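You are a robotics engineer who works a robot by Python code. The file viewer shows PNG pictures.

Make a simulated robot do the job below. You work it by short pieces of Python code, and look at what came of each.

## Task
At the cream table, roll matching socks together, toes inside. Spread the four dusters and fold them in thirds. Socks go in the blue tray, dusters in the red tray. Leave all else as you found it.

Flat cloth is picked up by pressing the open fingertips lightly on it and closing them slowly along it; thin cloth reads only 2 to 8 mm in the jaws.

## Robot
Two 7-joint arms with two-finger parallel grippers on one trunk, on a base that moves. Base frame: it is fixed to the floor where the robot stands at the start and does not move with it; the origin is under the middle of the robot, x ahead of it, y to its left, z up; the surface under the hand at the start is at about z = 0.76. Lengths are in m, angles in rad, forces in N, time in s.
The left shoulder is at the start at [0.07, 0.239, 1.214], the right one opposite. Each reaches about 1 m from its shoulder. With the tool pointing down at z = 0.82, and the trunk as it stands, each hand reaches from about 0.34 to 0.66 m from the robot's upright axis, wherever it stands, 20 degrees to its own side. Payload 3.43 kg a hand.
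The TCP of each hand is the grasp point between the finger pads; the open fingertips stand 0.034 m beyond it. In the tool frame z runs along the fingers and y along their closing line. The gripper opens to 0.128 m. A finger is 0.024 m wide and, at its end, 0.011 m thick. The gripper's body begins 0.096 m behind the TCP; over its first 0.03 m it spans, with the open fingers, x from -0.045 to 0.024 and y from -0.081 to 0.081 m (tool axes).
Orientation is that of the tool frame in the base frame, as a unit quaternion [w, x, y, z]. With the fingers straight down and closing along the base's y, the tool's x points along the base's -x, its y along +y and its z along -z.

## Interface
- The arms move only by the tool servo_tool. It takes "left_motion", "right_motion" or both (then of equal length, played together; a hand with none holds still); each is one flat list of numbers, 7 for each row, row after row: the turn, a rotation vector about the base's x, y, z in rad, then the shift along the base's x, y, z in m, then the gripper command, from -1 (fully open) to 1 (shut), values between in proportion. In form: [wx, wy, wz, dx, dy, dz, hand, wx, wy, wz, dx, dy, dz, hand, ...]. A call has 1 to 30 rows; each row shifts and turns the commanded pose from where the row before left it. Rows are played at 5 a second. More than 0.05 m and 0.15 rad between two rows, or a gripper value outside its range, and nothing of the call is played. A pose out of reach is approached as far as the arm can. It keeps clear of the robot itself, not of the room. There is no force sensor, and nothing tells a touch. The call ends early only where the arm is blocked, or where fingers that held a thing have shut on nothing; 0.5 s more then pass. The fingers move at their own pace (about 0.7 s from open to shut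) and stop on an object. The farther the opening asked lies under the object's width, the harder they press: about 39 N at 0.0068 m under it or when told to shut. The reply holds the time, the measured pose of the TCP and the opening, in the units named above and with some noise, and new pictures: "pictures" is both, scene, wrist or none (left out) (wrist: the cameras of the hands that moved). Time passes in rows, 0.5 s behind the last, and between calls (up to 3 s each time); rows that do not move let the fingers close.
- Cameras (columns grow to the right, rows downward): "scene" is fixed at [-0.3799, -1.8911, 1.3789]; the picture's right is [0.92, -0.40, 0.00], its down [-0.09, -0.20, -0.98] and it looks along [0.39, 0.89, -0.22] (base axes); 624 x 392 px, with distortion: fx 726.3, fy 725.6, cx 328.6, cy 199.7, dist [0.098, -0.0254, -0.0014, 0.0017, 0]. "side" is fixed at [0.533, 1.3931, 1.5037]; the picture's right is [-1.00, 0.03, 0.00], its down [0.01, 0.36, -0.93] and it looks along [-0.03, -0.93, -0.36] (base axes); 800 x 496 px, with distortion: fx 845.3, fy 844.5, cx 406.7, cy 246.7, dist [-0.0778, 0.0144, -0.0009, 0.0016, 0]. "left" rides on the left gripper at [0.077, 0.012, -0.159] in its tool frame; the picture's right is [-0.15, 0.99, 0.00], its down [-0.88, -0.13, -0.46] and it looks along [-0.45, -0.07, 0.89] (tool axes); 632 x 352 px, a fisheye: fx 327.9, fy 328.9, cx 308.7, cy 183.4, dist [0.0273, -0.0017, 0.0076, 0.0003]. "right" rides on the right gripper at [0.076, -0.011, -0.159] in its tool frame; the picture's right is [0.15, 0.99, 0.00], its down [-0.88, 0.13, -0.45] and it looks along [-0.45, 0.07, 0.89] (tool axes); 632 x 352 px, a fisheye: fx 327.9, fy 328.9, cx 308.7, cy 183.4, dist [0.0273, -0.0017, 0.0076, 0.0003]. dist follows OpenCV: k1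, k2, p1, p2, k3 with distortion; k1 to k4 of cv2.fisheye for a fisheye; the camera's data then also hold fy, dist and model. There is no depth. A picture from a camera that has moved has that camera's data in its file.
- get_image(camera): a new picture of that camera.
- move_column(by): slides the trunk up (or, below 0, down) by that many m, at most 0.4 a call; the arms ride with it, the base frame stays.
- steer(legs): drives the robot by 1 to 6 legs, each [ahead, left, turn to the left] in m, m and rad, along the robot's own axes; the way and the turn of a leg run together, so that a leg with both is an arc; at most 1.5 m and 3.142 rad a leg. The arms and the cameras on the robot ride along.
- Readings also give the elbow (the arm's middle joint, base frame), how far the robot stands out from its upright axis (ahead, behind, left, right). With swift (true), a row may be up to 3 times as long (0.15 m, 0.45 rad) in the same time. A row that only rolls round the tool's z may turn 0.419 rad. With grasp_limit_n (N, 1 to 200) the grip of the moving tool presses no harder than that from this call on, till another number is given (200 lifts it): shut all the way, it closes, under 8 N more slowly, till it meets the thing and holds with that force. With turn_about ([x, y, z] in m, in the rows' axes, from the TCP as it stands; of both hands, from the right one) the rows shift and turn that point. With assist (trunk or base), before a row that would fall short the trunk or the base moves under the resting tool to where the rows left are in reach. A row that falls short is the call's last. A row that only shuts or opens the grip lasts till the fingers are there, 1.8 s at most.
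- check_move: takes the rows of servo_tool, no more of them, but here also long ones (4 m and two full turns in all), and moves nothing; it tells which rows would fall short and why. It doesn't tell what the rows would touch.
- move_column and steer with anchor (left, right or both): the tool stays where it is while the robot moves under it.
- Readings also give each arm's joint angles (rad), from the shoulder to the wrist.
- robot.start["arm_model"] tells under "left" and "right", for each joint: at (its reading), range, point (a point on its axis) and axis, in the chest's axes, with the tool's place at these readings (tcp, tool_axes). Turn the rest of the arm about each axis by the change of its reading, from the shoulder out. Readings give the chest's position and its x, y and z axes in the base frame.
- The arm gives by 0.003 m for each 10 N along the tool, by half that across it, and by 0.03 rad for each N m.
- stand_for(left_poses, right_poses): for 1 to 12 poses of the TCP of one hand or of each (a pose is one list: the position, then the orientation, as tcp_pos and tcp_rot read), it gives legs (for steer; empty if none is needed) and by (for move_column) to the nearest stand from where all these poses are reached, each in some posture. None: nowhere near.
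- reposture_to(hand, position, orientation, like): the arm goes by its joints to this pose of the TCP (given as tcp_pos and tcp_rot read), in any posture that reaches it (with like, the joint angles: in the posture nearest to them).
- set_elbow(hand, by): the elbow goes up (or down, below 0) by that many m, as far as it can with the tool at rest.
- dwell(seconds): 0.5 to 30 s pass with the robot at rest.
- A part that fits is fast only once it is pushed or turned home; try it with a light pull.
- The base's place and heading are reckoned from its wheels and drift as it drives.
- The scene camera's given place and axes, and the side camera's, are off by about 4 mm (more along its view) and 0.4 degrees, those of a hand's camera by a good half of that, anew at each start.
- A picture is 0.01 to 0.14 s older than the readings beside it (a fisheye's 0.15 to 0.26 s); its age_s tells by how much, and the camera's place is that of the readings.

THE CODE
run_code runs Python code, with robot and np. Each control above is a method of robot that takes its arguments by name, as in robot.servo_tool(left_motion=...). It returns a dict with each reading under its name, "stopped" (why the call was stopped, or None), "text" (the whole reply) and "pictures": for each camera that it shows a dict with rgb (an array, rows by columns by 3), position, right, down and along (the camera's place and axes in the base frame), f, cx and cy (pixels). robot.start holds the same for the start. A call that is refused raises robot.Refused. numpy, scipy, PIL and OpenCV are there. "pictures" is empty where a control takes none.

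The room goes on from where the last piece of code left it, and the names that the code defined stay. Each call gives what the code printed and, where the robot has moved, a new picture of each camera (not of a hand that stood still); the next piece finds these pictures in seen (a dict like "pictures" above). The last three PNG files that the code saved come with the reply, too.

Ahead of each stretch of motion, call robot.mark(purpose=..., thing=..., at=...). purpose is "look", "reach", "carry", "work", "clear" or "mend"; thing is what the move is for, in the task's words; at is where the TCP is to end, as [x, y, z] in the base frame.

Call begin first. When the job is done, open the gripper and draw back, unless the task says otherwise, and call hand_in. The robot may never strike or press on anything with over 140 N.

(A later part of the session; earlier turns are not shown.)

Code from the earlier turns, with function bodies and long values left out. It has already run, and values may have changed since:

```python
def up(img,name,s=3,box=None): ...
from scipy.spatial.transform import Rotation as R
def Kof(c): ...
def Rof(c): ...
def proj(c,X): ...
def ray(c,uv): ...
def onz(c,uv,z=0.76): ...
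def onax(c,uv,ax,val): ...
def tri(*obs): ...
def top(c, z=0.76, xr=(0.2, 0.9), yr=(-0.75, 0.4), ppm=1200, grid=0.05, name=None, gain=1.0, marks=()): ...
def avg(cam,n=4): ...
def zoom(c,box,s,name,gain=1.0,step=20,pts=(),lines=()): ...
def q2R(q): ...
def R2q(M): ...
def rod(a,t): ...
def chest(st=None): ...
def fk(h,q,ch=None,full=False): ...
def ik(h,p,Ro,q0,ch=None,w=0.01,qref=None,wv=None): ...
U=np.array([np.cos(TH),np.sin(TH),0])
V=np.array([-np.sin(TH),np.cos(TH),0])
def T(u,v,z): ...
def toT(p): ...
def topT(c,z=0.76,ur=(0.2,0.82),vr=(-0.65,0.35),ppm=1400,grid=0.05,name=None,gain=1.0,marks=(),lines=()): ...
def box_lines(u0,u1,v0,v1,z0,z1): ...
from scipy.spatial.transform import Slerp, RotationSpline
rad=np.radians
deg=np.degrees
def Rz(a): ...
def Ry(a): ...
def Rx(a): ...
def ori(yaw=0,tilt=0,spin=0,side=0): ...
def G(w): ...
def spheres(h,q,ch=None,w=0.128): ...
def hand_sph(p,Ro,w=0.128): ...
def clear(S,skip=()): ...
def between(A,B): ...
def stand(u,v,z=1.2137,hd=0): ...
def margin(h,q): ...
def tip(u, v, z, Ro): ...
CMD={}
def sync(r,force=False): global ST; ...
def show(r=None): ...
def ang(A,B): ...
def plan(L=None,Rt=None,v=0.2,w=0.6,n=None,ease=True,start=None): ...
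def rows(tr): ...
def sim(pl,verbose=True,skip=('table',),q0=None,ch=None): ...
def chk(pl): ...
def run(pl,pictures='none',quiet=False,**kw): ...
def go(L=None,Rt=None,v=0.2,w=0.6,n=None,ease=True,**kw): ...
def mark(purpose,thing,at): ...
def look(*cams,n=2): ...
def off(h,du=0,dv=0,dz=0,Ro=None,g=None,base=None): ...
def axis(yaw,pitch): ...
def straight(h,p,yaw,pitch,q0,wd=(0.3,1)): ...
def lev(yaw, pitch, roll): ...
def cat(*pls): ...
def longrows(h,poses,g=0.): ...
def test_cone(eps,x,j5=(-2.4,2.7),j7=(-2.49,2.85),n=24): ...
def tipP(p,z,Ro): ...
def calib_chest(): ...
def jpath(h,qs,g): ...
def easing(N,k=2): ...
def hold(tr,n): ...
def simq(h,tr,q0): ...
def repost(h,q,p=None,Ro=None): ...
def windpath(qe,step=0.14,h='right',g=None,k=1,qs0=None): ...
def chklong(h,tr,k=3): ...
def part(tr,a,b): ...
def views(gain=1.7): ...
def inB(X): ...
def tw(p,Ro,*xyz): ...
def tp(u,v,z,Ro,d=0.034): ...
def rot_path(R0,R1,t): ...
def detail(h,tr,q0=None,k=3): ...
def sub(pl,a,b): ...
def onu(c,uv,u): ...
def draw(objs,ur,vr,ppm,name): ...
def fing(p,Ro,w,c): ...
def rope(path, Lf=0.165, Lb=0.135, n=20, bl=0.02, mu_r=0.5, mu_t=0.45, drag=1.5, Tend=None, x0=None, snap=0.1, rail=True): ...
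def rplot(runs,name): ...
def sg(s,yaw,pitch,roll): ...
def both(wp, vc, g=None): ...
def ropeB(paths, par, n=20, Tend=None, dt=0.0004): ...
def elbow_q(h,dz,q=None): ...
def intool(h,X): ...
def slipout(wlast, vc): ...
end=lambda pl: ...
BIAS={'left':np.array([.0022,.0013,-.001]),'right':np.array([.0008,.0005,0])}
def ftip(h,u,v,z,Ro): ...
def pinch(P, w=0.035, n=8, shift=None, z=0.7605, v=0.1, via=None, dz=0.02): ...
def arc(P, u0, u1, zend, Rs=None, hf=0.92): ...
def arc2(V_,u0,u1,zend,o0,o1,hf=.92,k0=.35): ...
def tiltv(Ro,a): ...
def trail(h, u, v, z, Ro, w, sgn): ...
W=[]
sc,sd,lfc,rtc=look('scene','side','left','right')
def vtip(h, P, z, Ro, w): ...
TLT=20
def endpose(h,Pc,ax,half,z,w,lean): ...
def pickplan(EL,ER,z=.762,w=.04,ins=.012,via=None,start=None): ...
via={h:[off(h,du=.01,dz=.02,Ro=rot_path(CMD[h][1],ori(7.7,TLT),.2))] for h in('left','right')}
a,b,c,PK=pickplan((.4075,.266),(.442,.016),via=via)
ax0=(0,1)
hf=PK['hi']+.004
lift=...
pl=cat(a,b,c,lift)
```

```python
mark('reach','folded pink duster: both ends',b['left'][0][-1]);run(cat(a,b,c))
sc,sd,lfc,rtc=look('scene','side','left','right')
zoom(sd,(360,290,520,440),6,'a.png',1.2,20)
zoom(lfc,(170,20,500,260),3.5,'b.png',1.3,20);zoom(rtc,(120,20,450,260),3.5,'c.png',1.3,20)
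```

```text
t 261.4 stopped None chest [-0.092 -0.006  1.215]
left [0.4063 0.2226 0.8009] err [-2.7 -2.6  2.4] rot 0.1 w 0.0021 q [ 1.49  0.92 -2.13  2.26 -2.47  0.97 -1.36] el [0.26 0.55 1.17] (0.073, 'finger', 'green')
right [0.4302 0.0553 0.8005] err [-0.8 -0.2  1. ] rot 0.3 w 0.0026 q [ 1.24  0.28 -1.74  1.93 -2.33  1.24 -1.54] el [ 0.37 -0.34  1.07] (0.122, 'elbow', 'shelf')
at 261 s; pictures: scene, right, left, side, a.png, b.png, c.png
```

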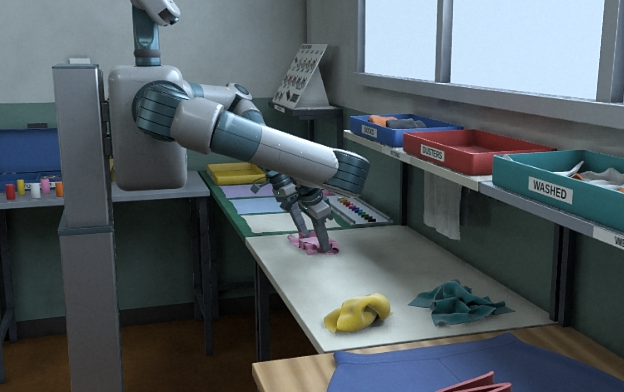

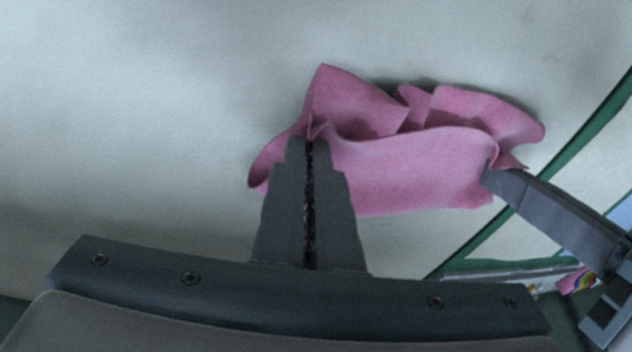

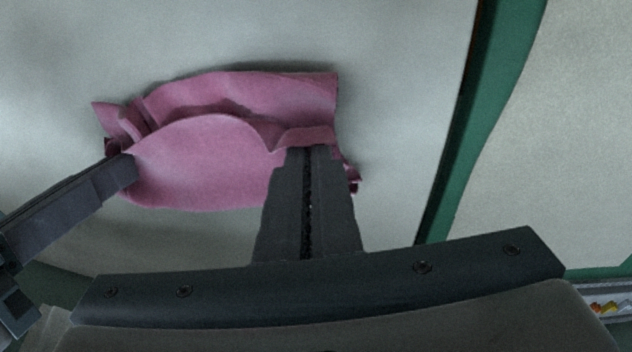

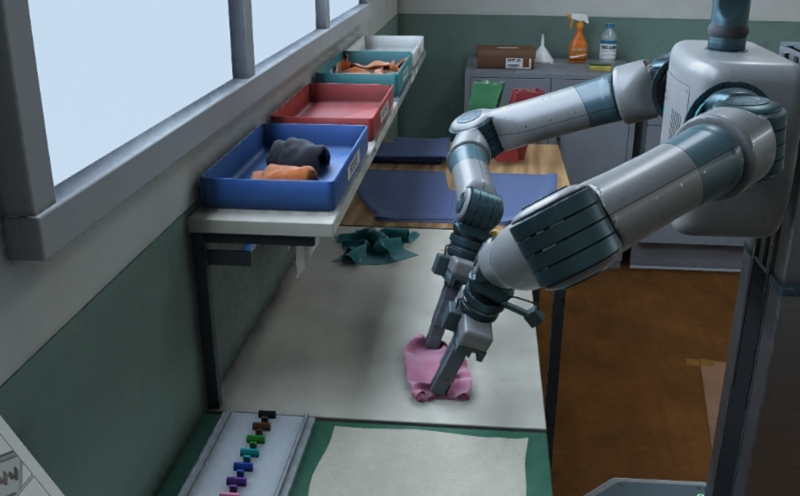

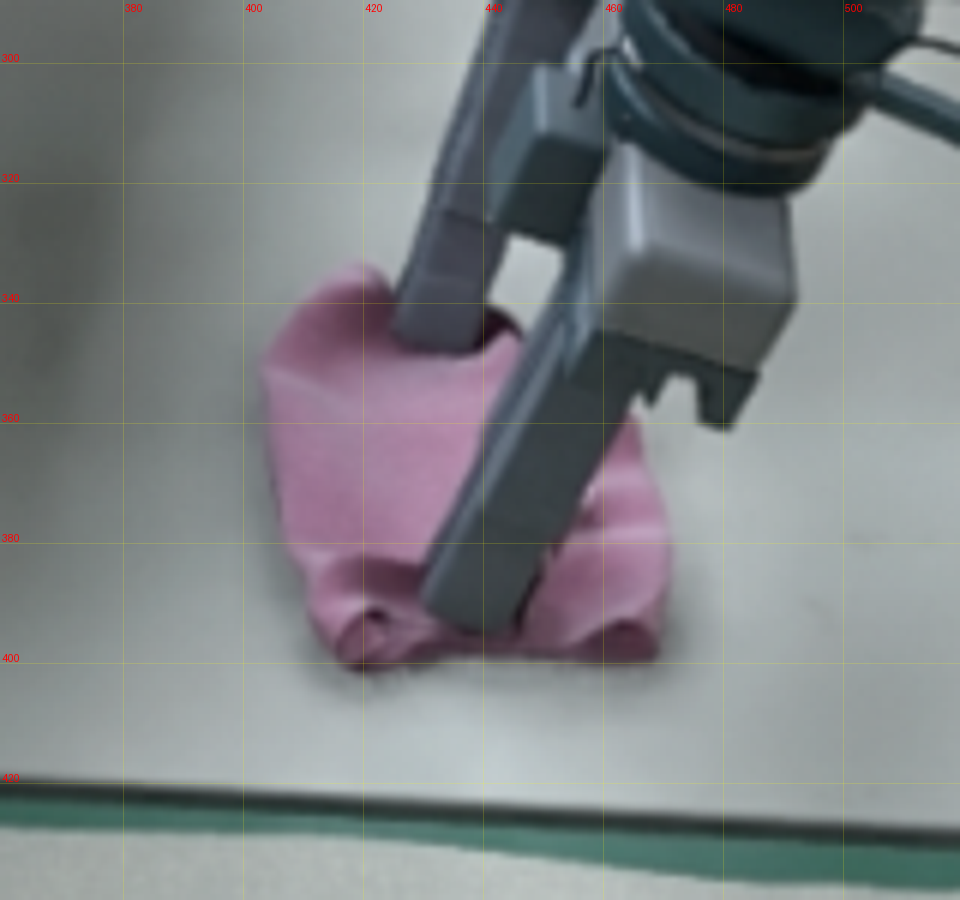

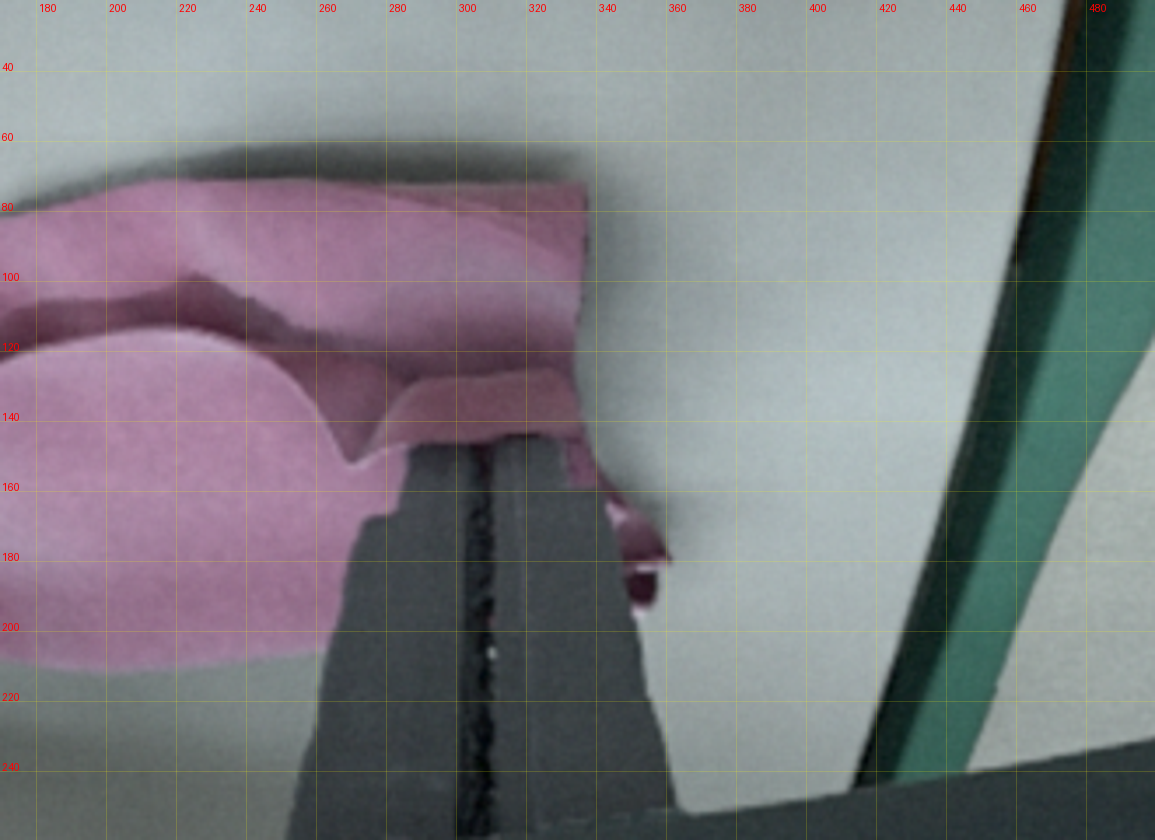

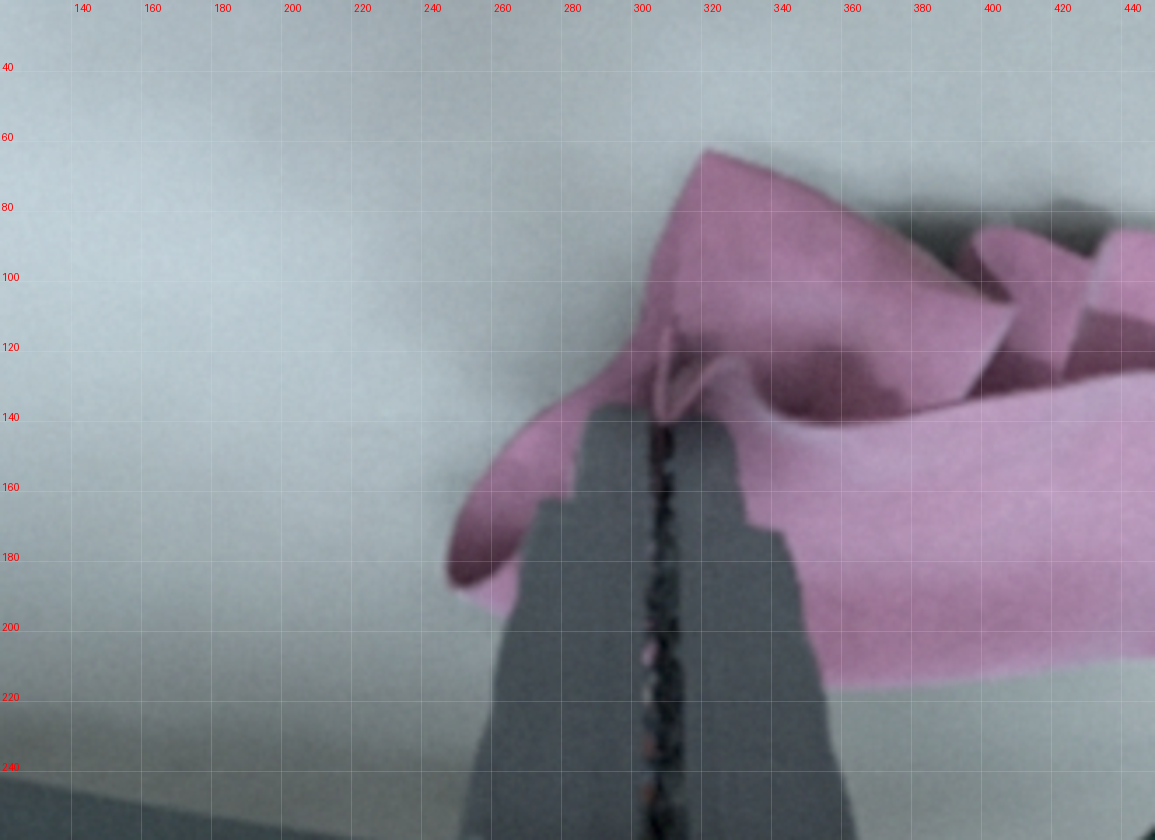

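```python
rev={h:tuple(x[:11][::-1][[0,2,4,5,6,7,8,9,10]].copy() for x in t) for h,t in c.items()}
ax=PK['ax']
e=plan([off('left',du=.004*ax[0],dv=.004*ax[1],base=end(rev)['left'])],[off('right',du=-.004*ax[0],dv=-.004*ax[1],base=end(rev)['right'])],n=1,ease=False,start=end(rev))
pl=cat(rev,e);sim(pl)
mark('mend','pink duster: pull the strip straight again',pl['left'][0][-1]);run(pl)
sc,sd,lfc,rtc=look('scene','side','left','right')
zoom(sd,(360,290,520,440),6,'a.png',1.2,20)
zoom(lfc,(40,20,450,260),3,'b.png',1.3,20);zoom(rtc,(170,20,580,260),3,'c.png',1.3,20)
```

```text
rows 9 worst {'left': (0.044, 'finger', 'green', 9), 'right': (0.111, 'elbow', 'shelf', 6)} between (0.016, 'body', 'body', 6) {'left': array([ 1.51,  0.82, -2.15,  2.23, -2.4 ,  1.19, -1.31]), 'right': array([ 1.28,  0.19, -1.78,  1.88, -2.28,  1.43, -1.49])}
t 263.6 stopped None chest [-0.092 -0.006  1.214]
left [0.4048 0.2337 0.7997] err [-2.2 -4.2  2.6] rot 0.2 w 0.0395 q [ 1.5   0.82 -2.14  2.26 -2.4   1.21 -1.3 ] el [0.29 0.52 1.18] (0.05, 'finger', 'green')
right [0.4315 0.0434 0.8   ] err [-1.   0.7  1.9] rot 0.2 w 0.04 q [ 1.28  0.19 -1.78  1.89 -2.28  1.44 -1.48] el [ 0.38 -0.3   1.09] (0.11, 'elbow', 'shelf')
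at 264 s; pictures: scene, right, left, side, a.png, b.png, c.png
```

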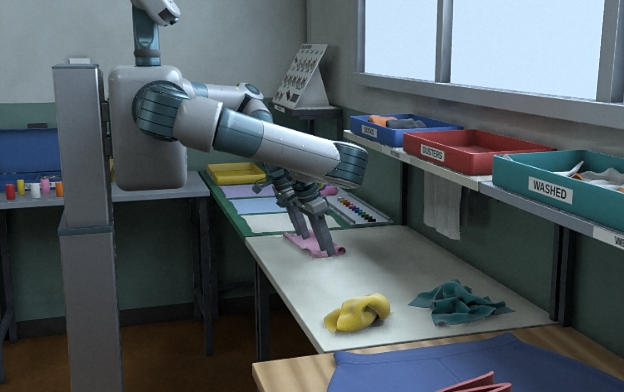

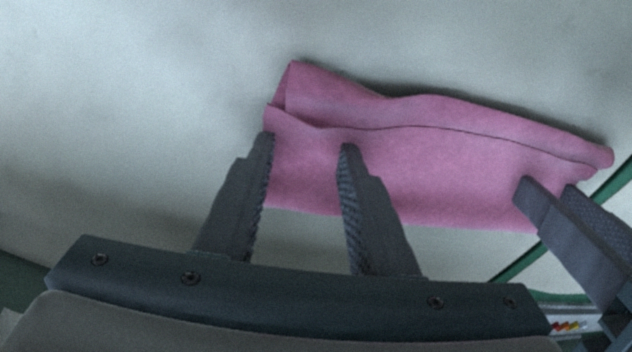

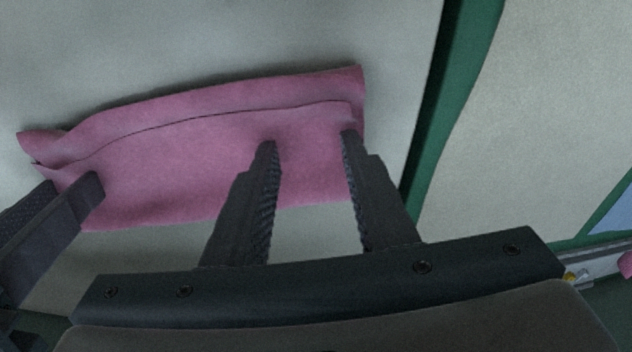

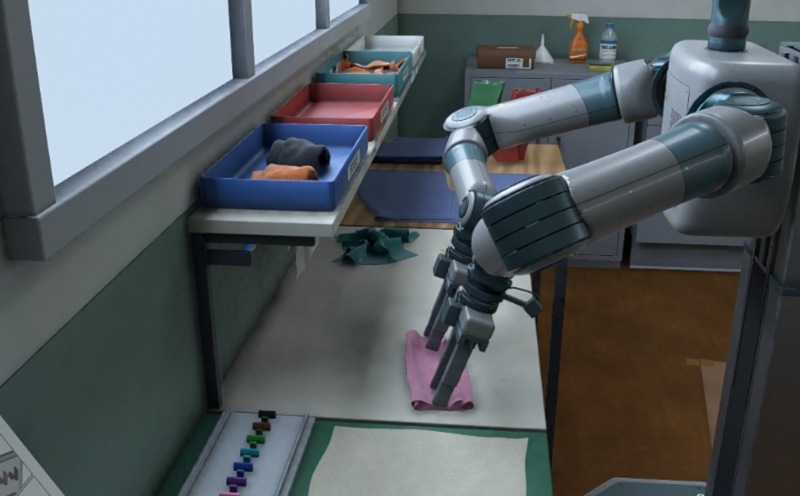

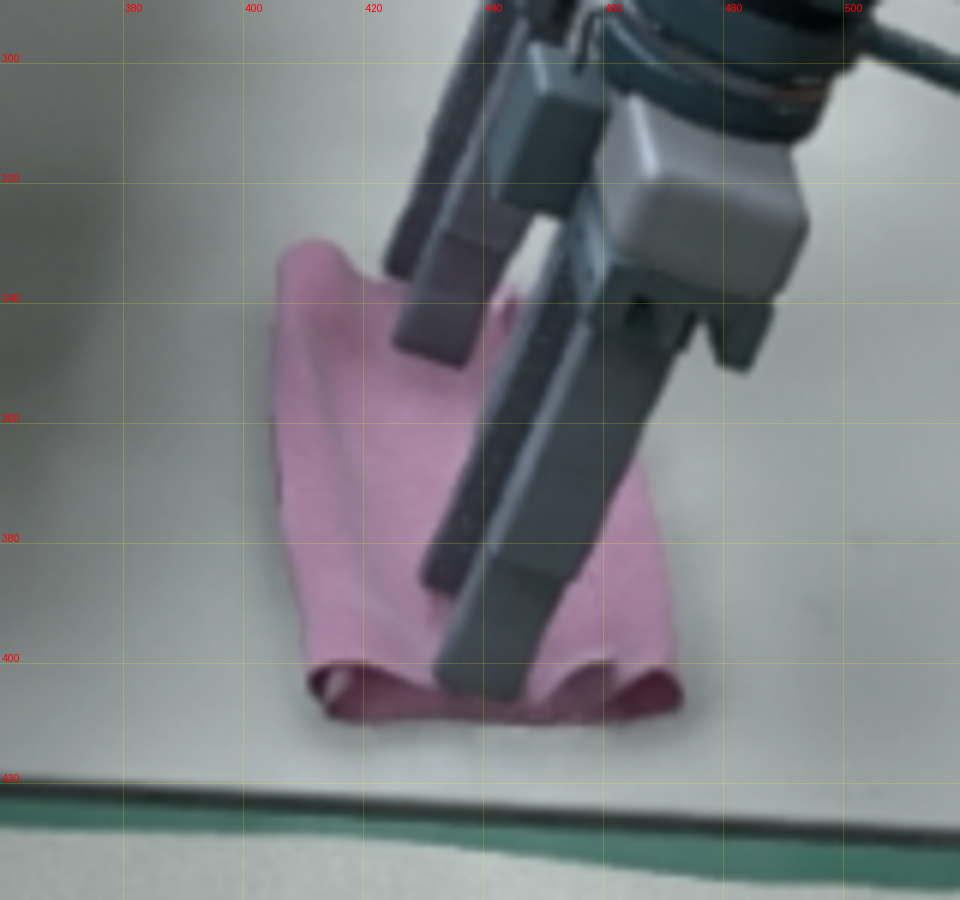

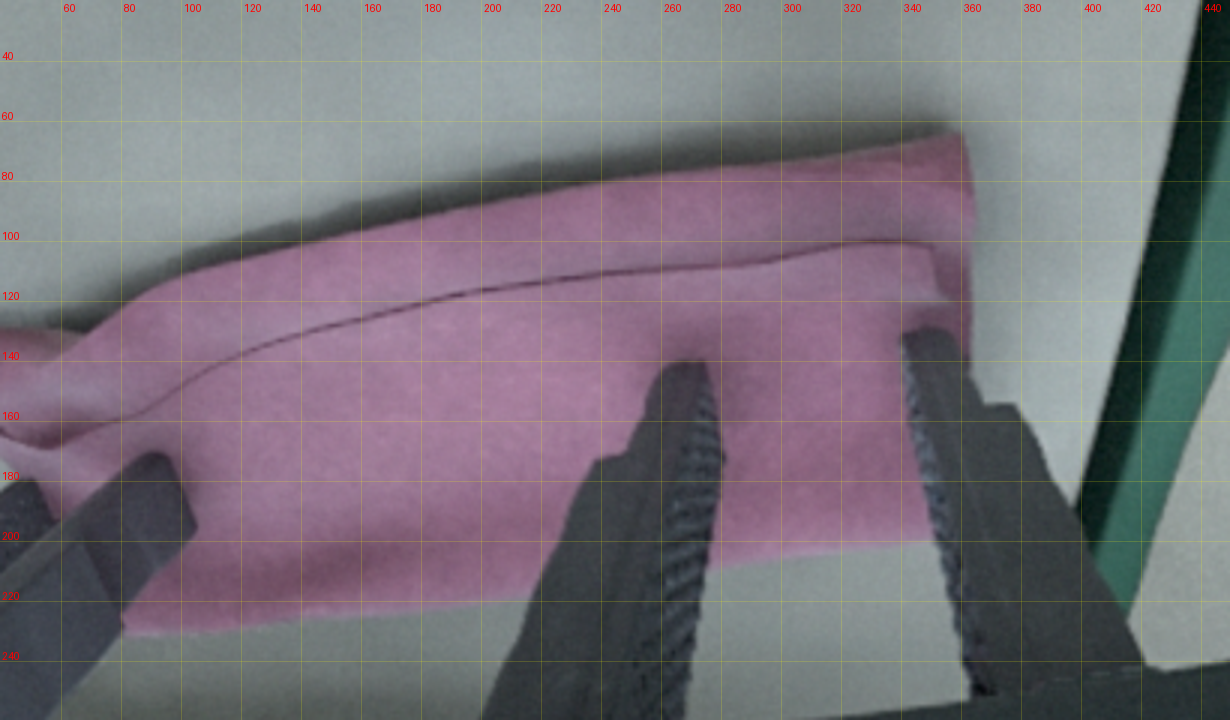

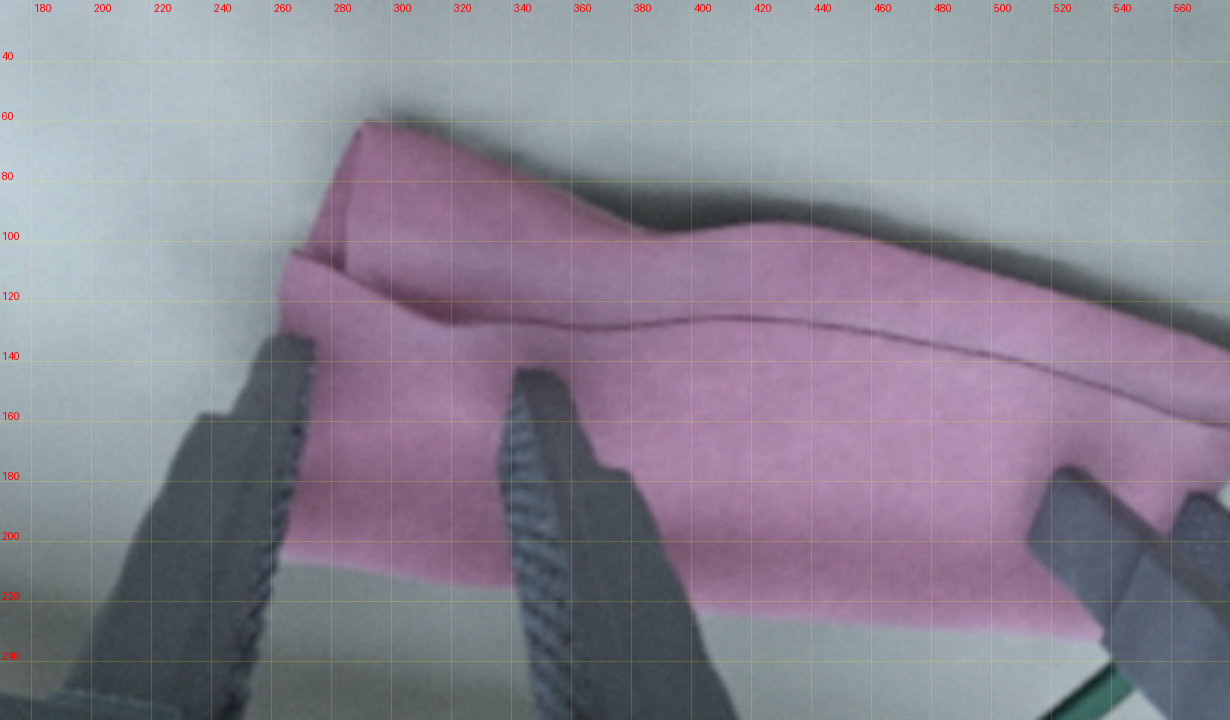

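```python
topT(lfc,.767,(.32,.54),(-.02,.30),3200,.02,'b.png');topT(rtc,.767,(.32,.54),(-.02,.30),3200,.02,'c.png')
zoom(sc,(270,205,370,275),10,'a.png',1.2,20)
```

```text
at 264 s; pictures: b.png, c.png, a.png
```

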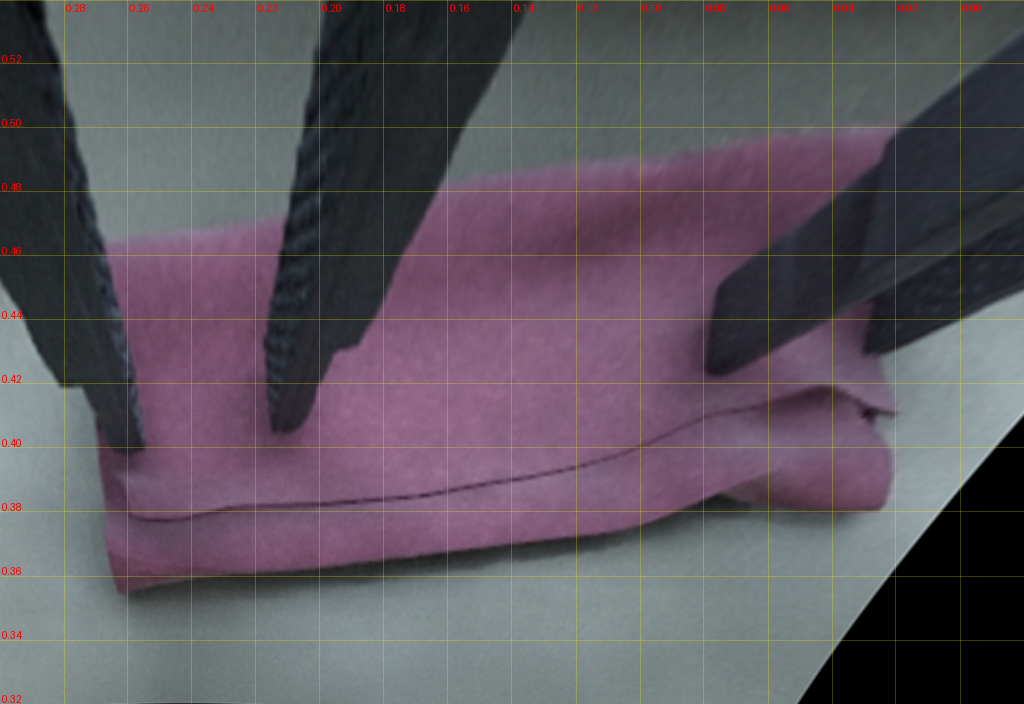

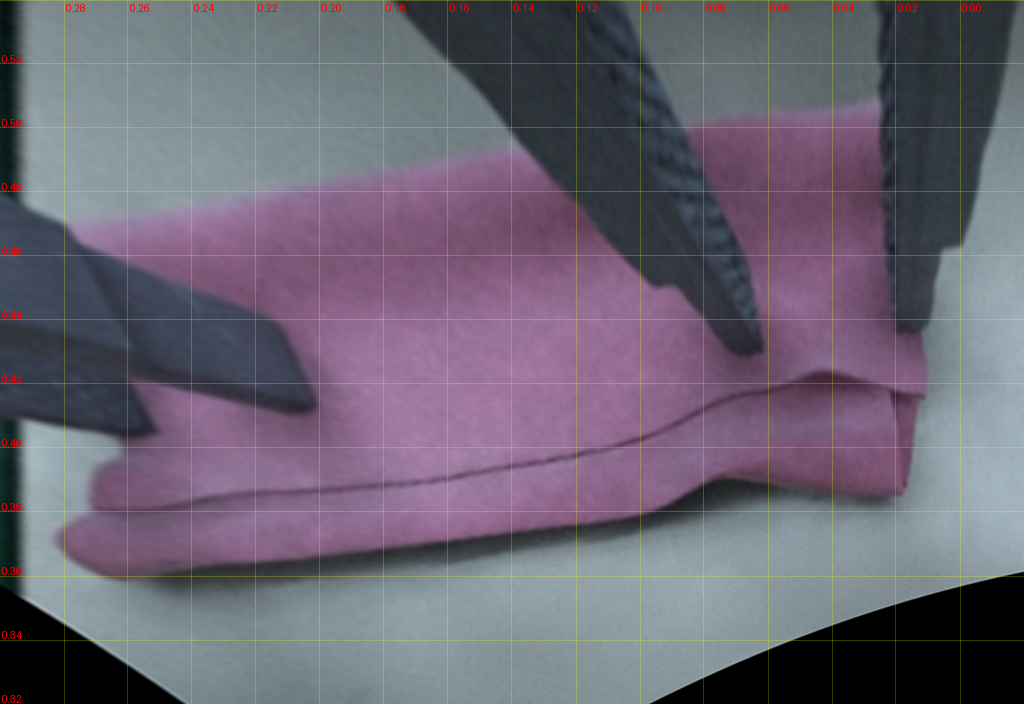

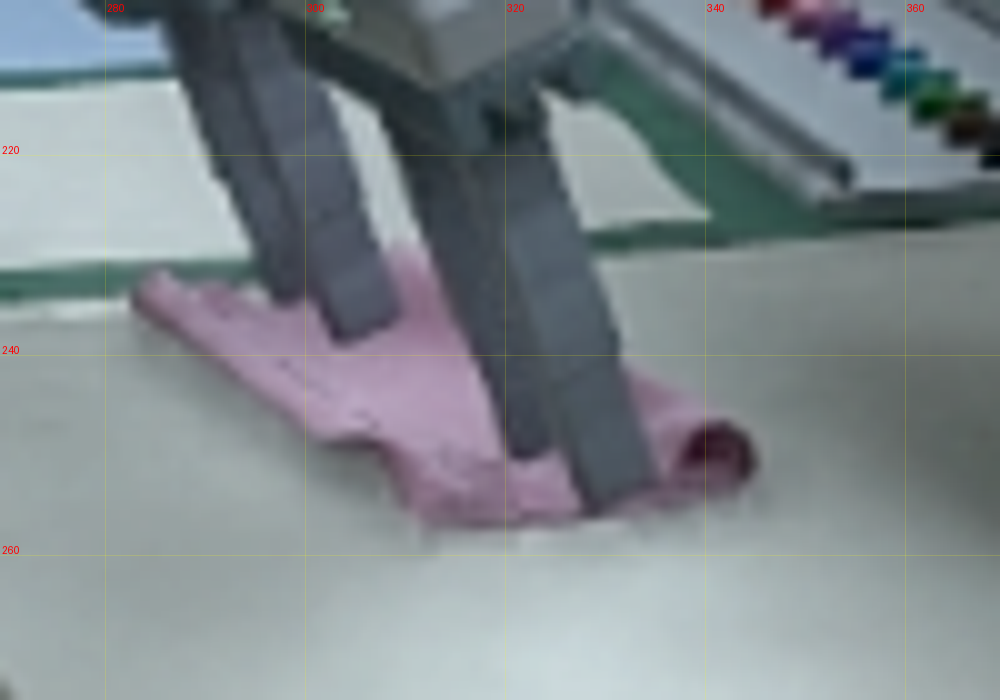

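```python
def rz(Ro,a): return Rz(rad(a))@Ro
RLp=rz(sg(1,78,-60,0),7.5);RRp=rz(sg(-1,78,-60,0),7.5)
via={}
for h,Ro,P,s in(('left',RLp,(.411,.235),1),('right',RRp,(.446,.051),-1)):
    Rm=R.from_rotvec(U*rad(-s*7)).as_matrix()@rot_path(CMD[h][1],Ro,.25)
    via[h]=[(ftip(h,P[0],P[1]+s*.006,.787,Rm),Rm,G(.045))]
a,b,c=pinch({'left':(.411,.235,RLp),'right':(.446,.051,RRp)},w=.046,n=10,shift={'left':(0,0),'right':(0,0)},dz=.025,z=.762,via=via)
sim(cat(a,b,c));print([len(x['left'][0])-1 for x in(a,b,c)]);chk(cat(a,b,c))
```

```text
rows 29 worst {'left': (0.043, 'finger', 'green', 18), 'right': (0.055, 'elbow', 'yellow', 18)} between (0.036, 'body', 'body', 1) {'left': array([ 1.31,  1.12, -1.88,  2.03, -1.76,  0.64, -0.33]), 'right': array([ 0.91,  0.4 , -1.25,  1.78, -2.01,  1.2 , -0.29])}
[15, 3, 11]
every row is in reach
at 264 s; pictures: scene, side
```

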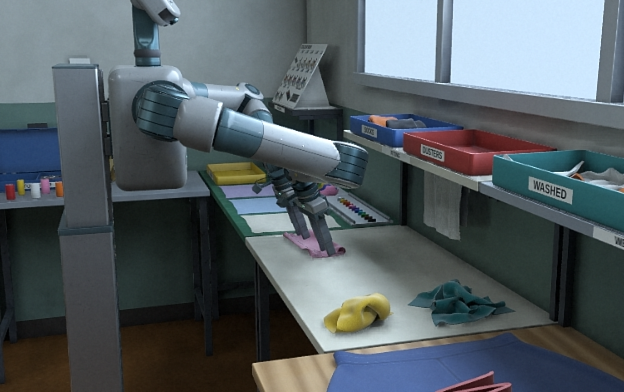

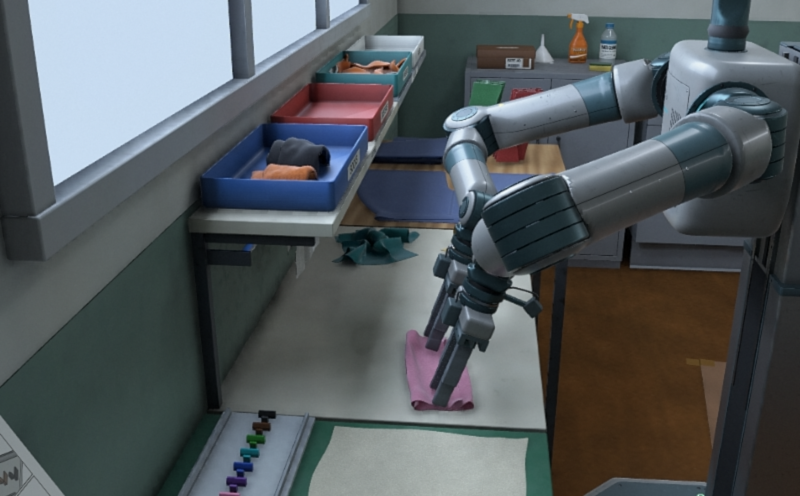

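```python
for h in via: via[h]=[off(h,dz=.012)]+via[h]
a,b,c=pinch({'left':(.411,.235,RLp),'right':(.446,.051,RRp)},w=.046,n=10,shift={'left':(0,0),'right':(0,0)},dz=.025,z=.762,via=via)
sim(cat(a,b,c))
mark('mend','folded pink duster: take hold across both ends',b['left'][0][-1]);run(cat(a,b))
sc,sd,lfc,rtc=look('scene','side','left','right')
zoom(sd,(360,290,520,440),6,'a.png',1.2,20)
zoom(lfc,(170,20,450,240),3.5,'b.png',1.3,20);zoom(rtc,(170,20,450,240),3.5,'c.png',1.3,20)
```

```text
rows 30 worst {'left': (0.043, 'finger', 'green', 19), 'right': (0.055, 'elbow', 'yellow', 19)} between (0.029, 'body', 'body', 1) {'left': array([ 1.31,  1.12, -1.88,  2.03, -1.76,  0.64, -0.33]), 'right': array([ 0.91,  0.4 , -1.25,  1.78, -2.01,  1.2 , -0.29])}
t 268.6 stopped None chest [-0.093 -0.006  1.213]
left [0.4052 0.2498 0.7992] err [-2.3 -2.5  2.8] rot 0.3 w 0.0432 q [ 1.31  1.13 -1.87  2.06 -1.79  0.65 -0.3 ] el [0.18 0.6  1.15] (0.049, 'finger', 'green')
right [0.4449 0.034  0.7996] err [-0.6 -0.5  2.2] rot 0.2 w 0.045 q [ 0.91  0.41 -1.24  1.8  -2.02  1.21 -0.28] el [ 0.3  -0.39  0.97] (0.054, 'elbow', 'yellow')
at 269 s; pictures: scene, right, left, side, a.png, b.png, c.png
```

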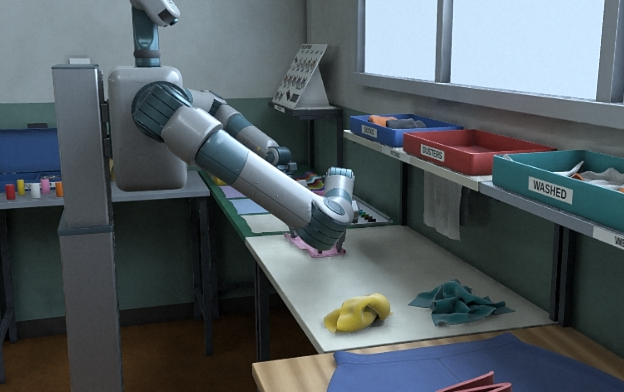

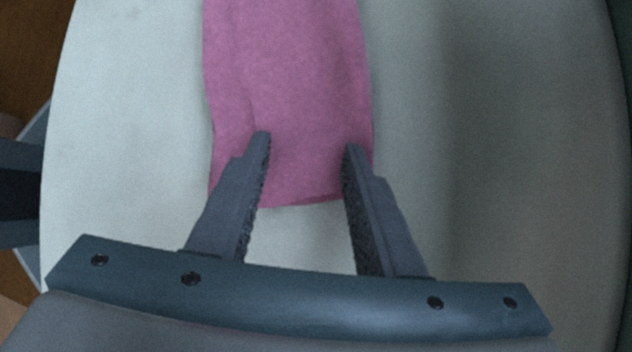

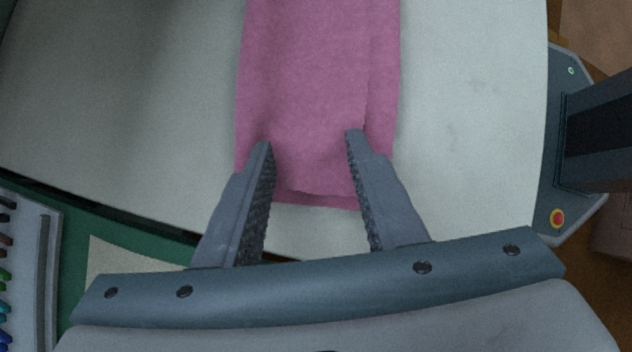

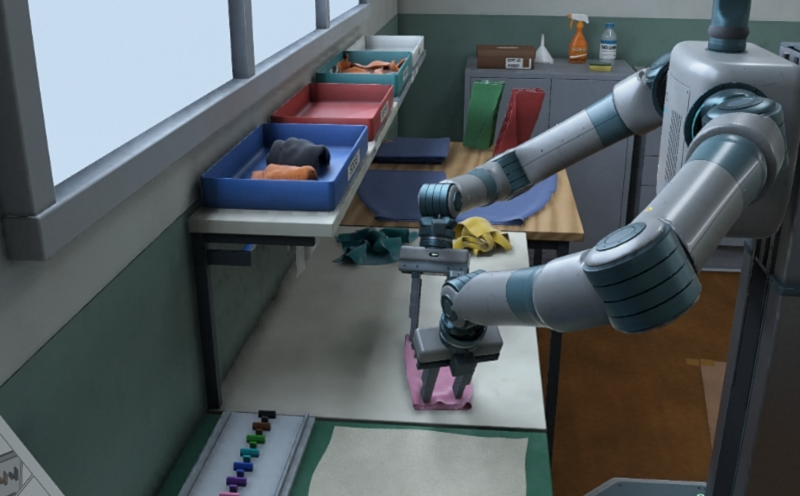

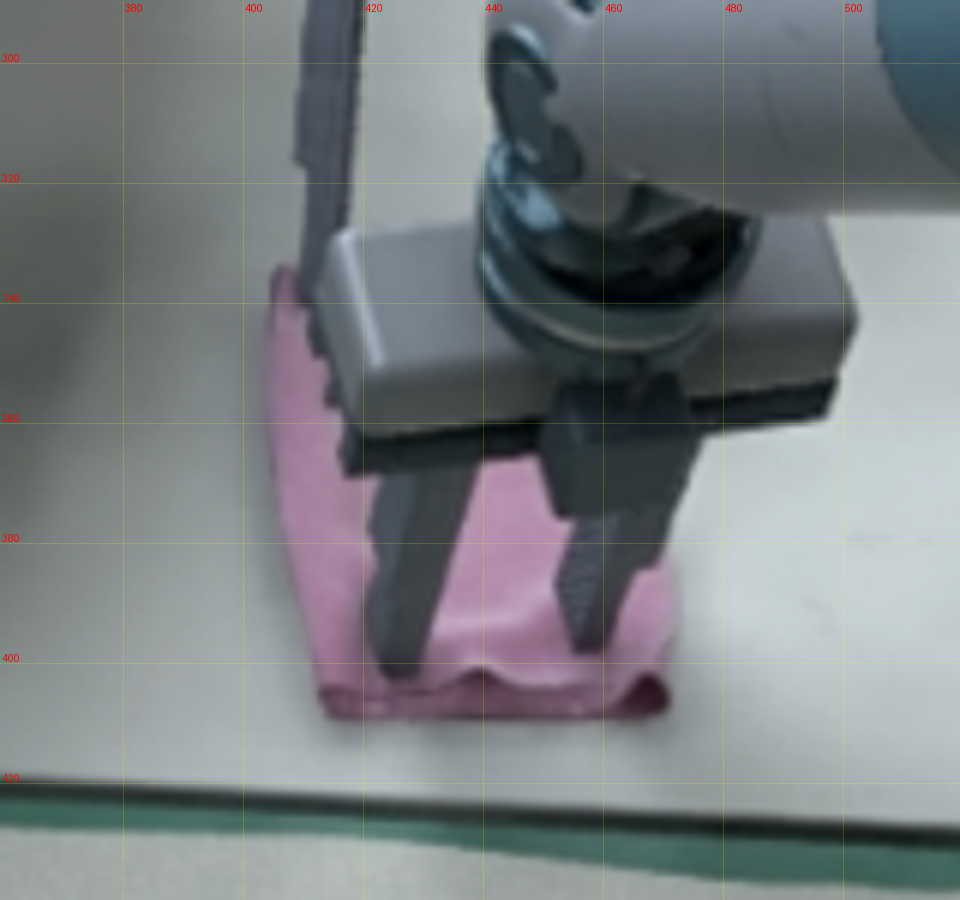

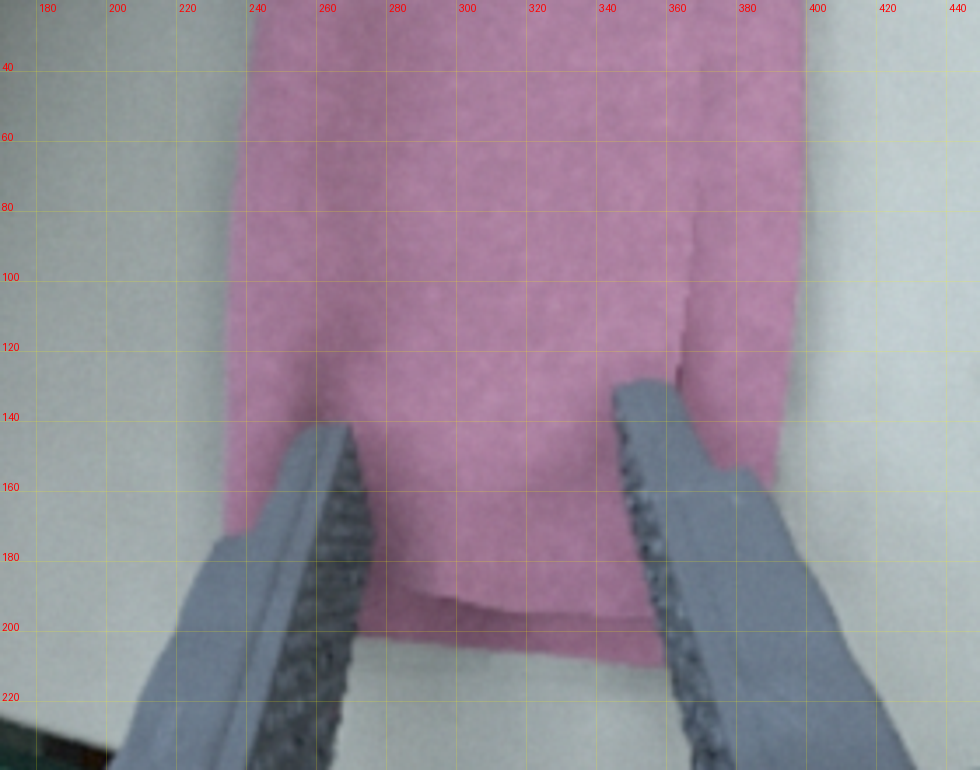

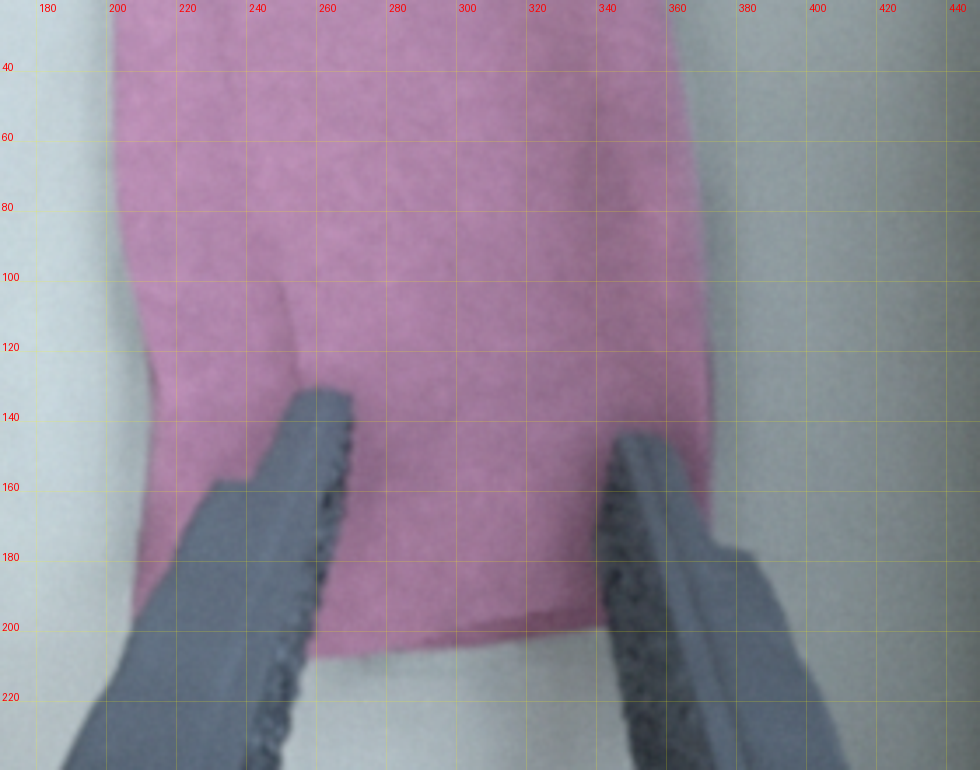

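```python
run(c)
sc,sd,lfc,rtc=look('scene','side','left','right')
zoom(sd,(380,310,500,430),8,'a.png',1.2,20)
zoom(lfc,(170,20,450,240),3.5,'b.png',1.3,20);zoom(rtc,(170,20,450,240),3.5,'c.png',1.3,20)
```

```text
t 277.5 stopped None chest [-0.093 -0.006  1.213]
left [0.4055 0.2491 0.7993] err [-2.  -3.2  2.9] rot 0.2 w 0.0031 q [ 1.31  1.13 -1.87  2.06 -1.78  0.65 -0.3 ] el [0.18 0.6  1.15] (0.054, 'finger', 'green')
right [0.445  0.0343 0.7998] err [-0.4 -0.2  2.4] rot 0.7 w 0.0047 q [ 0.91  0.41 -1.24  1.8  -2.01  1.21 -0.28] el [ 0.3  -0.39  0.97] (0.054, 'elbow', 'yellow')
at 278 s; pictures: scene, right, left, side, a.png, b.png, c.png
```

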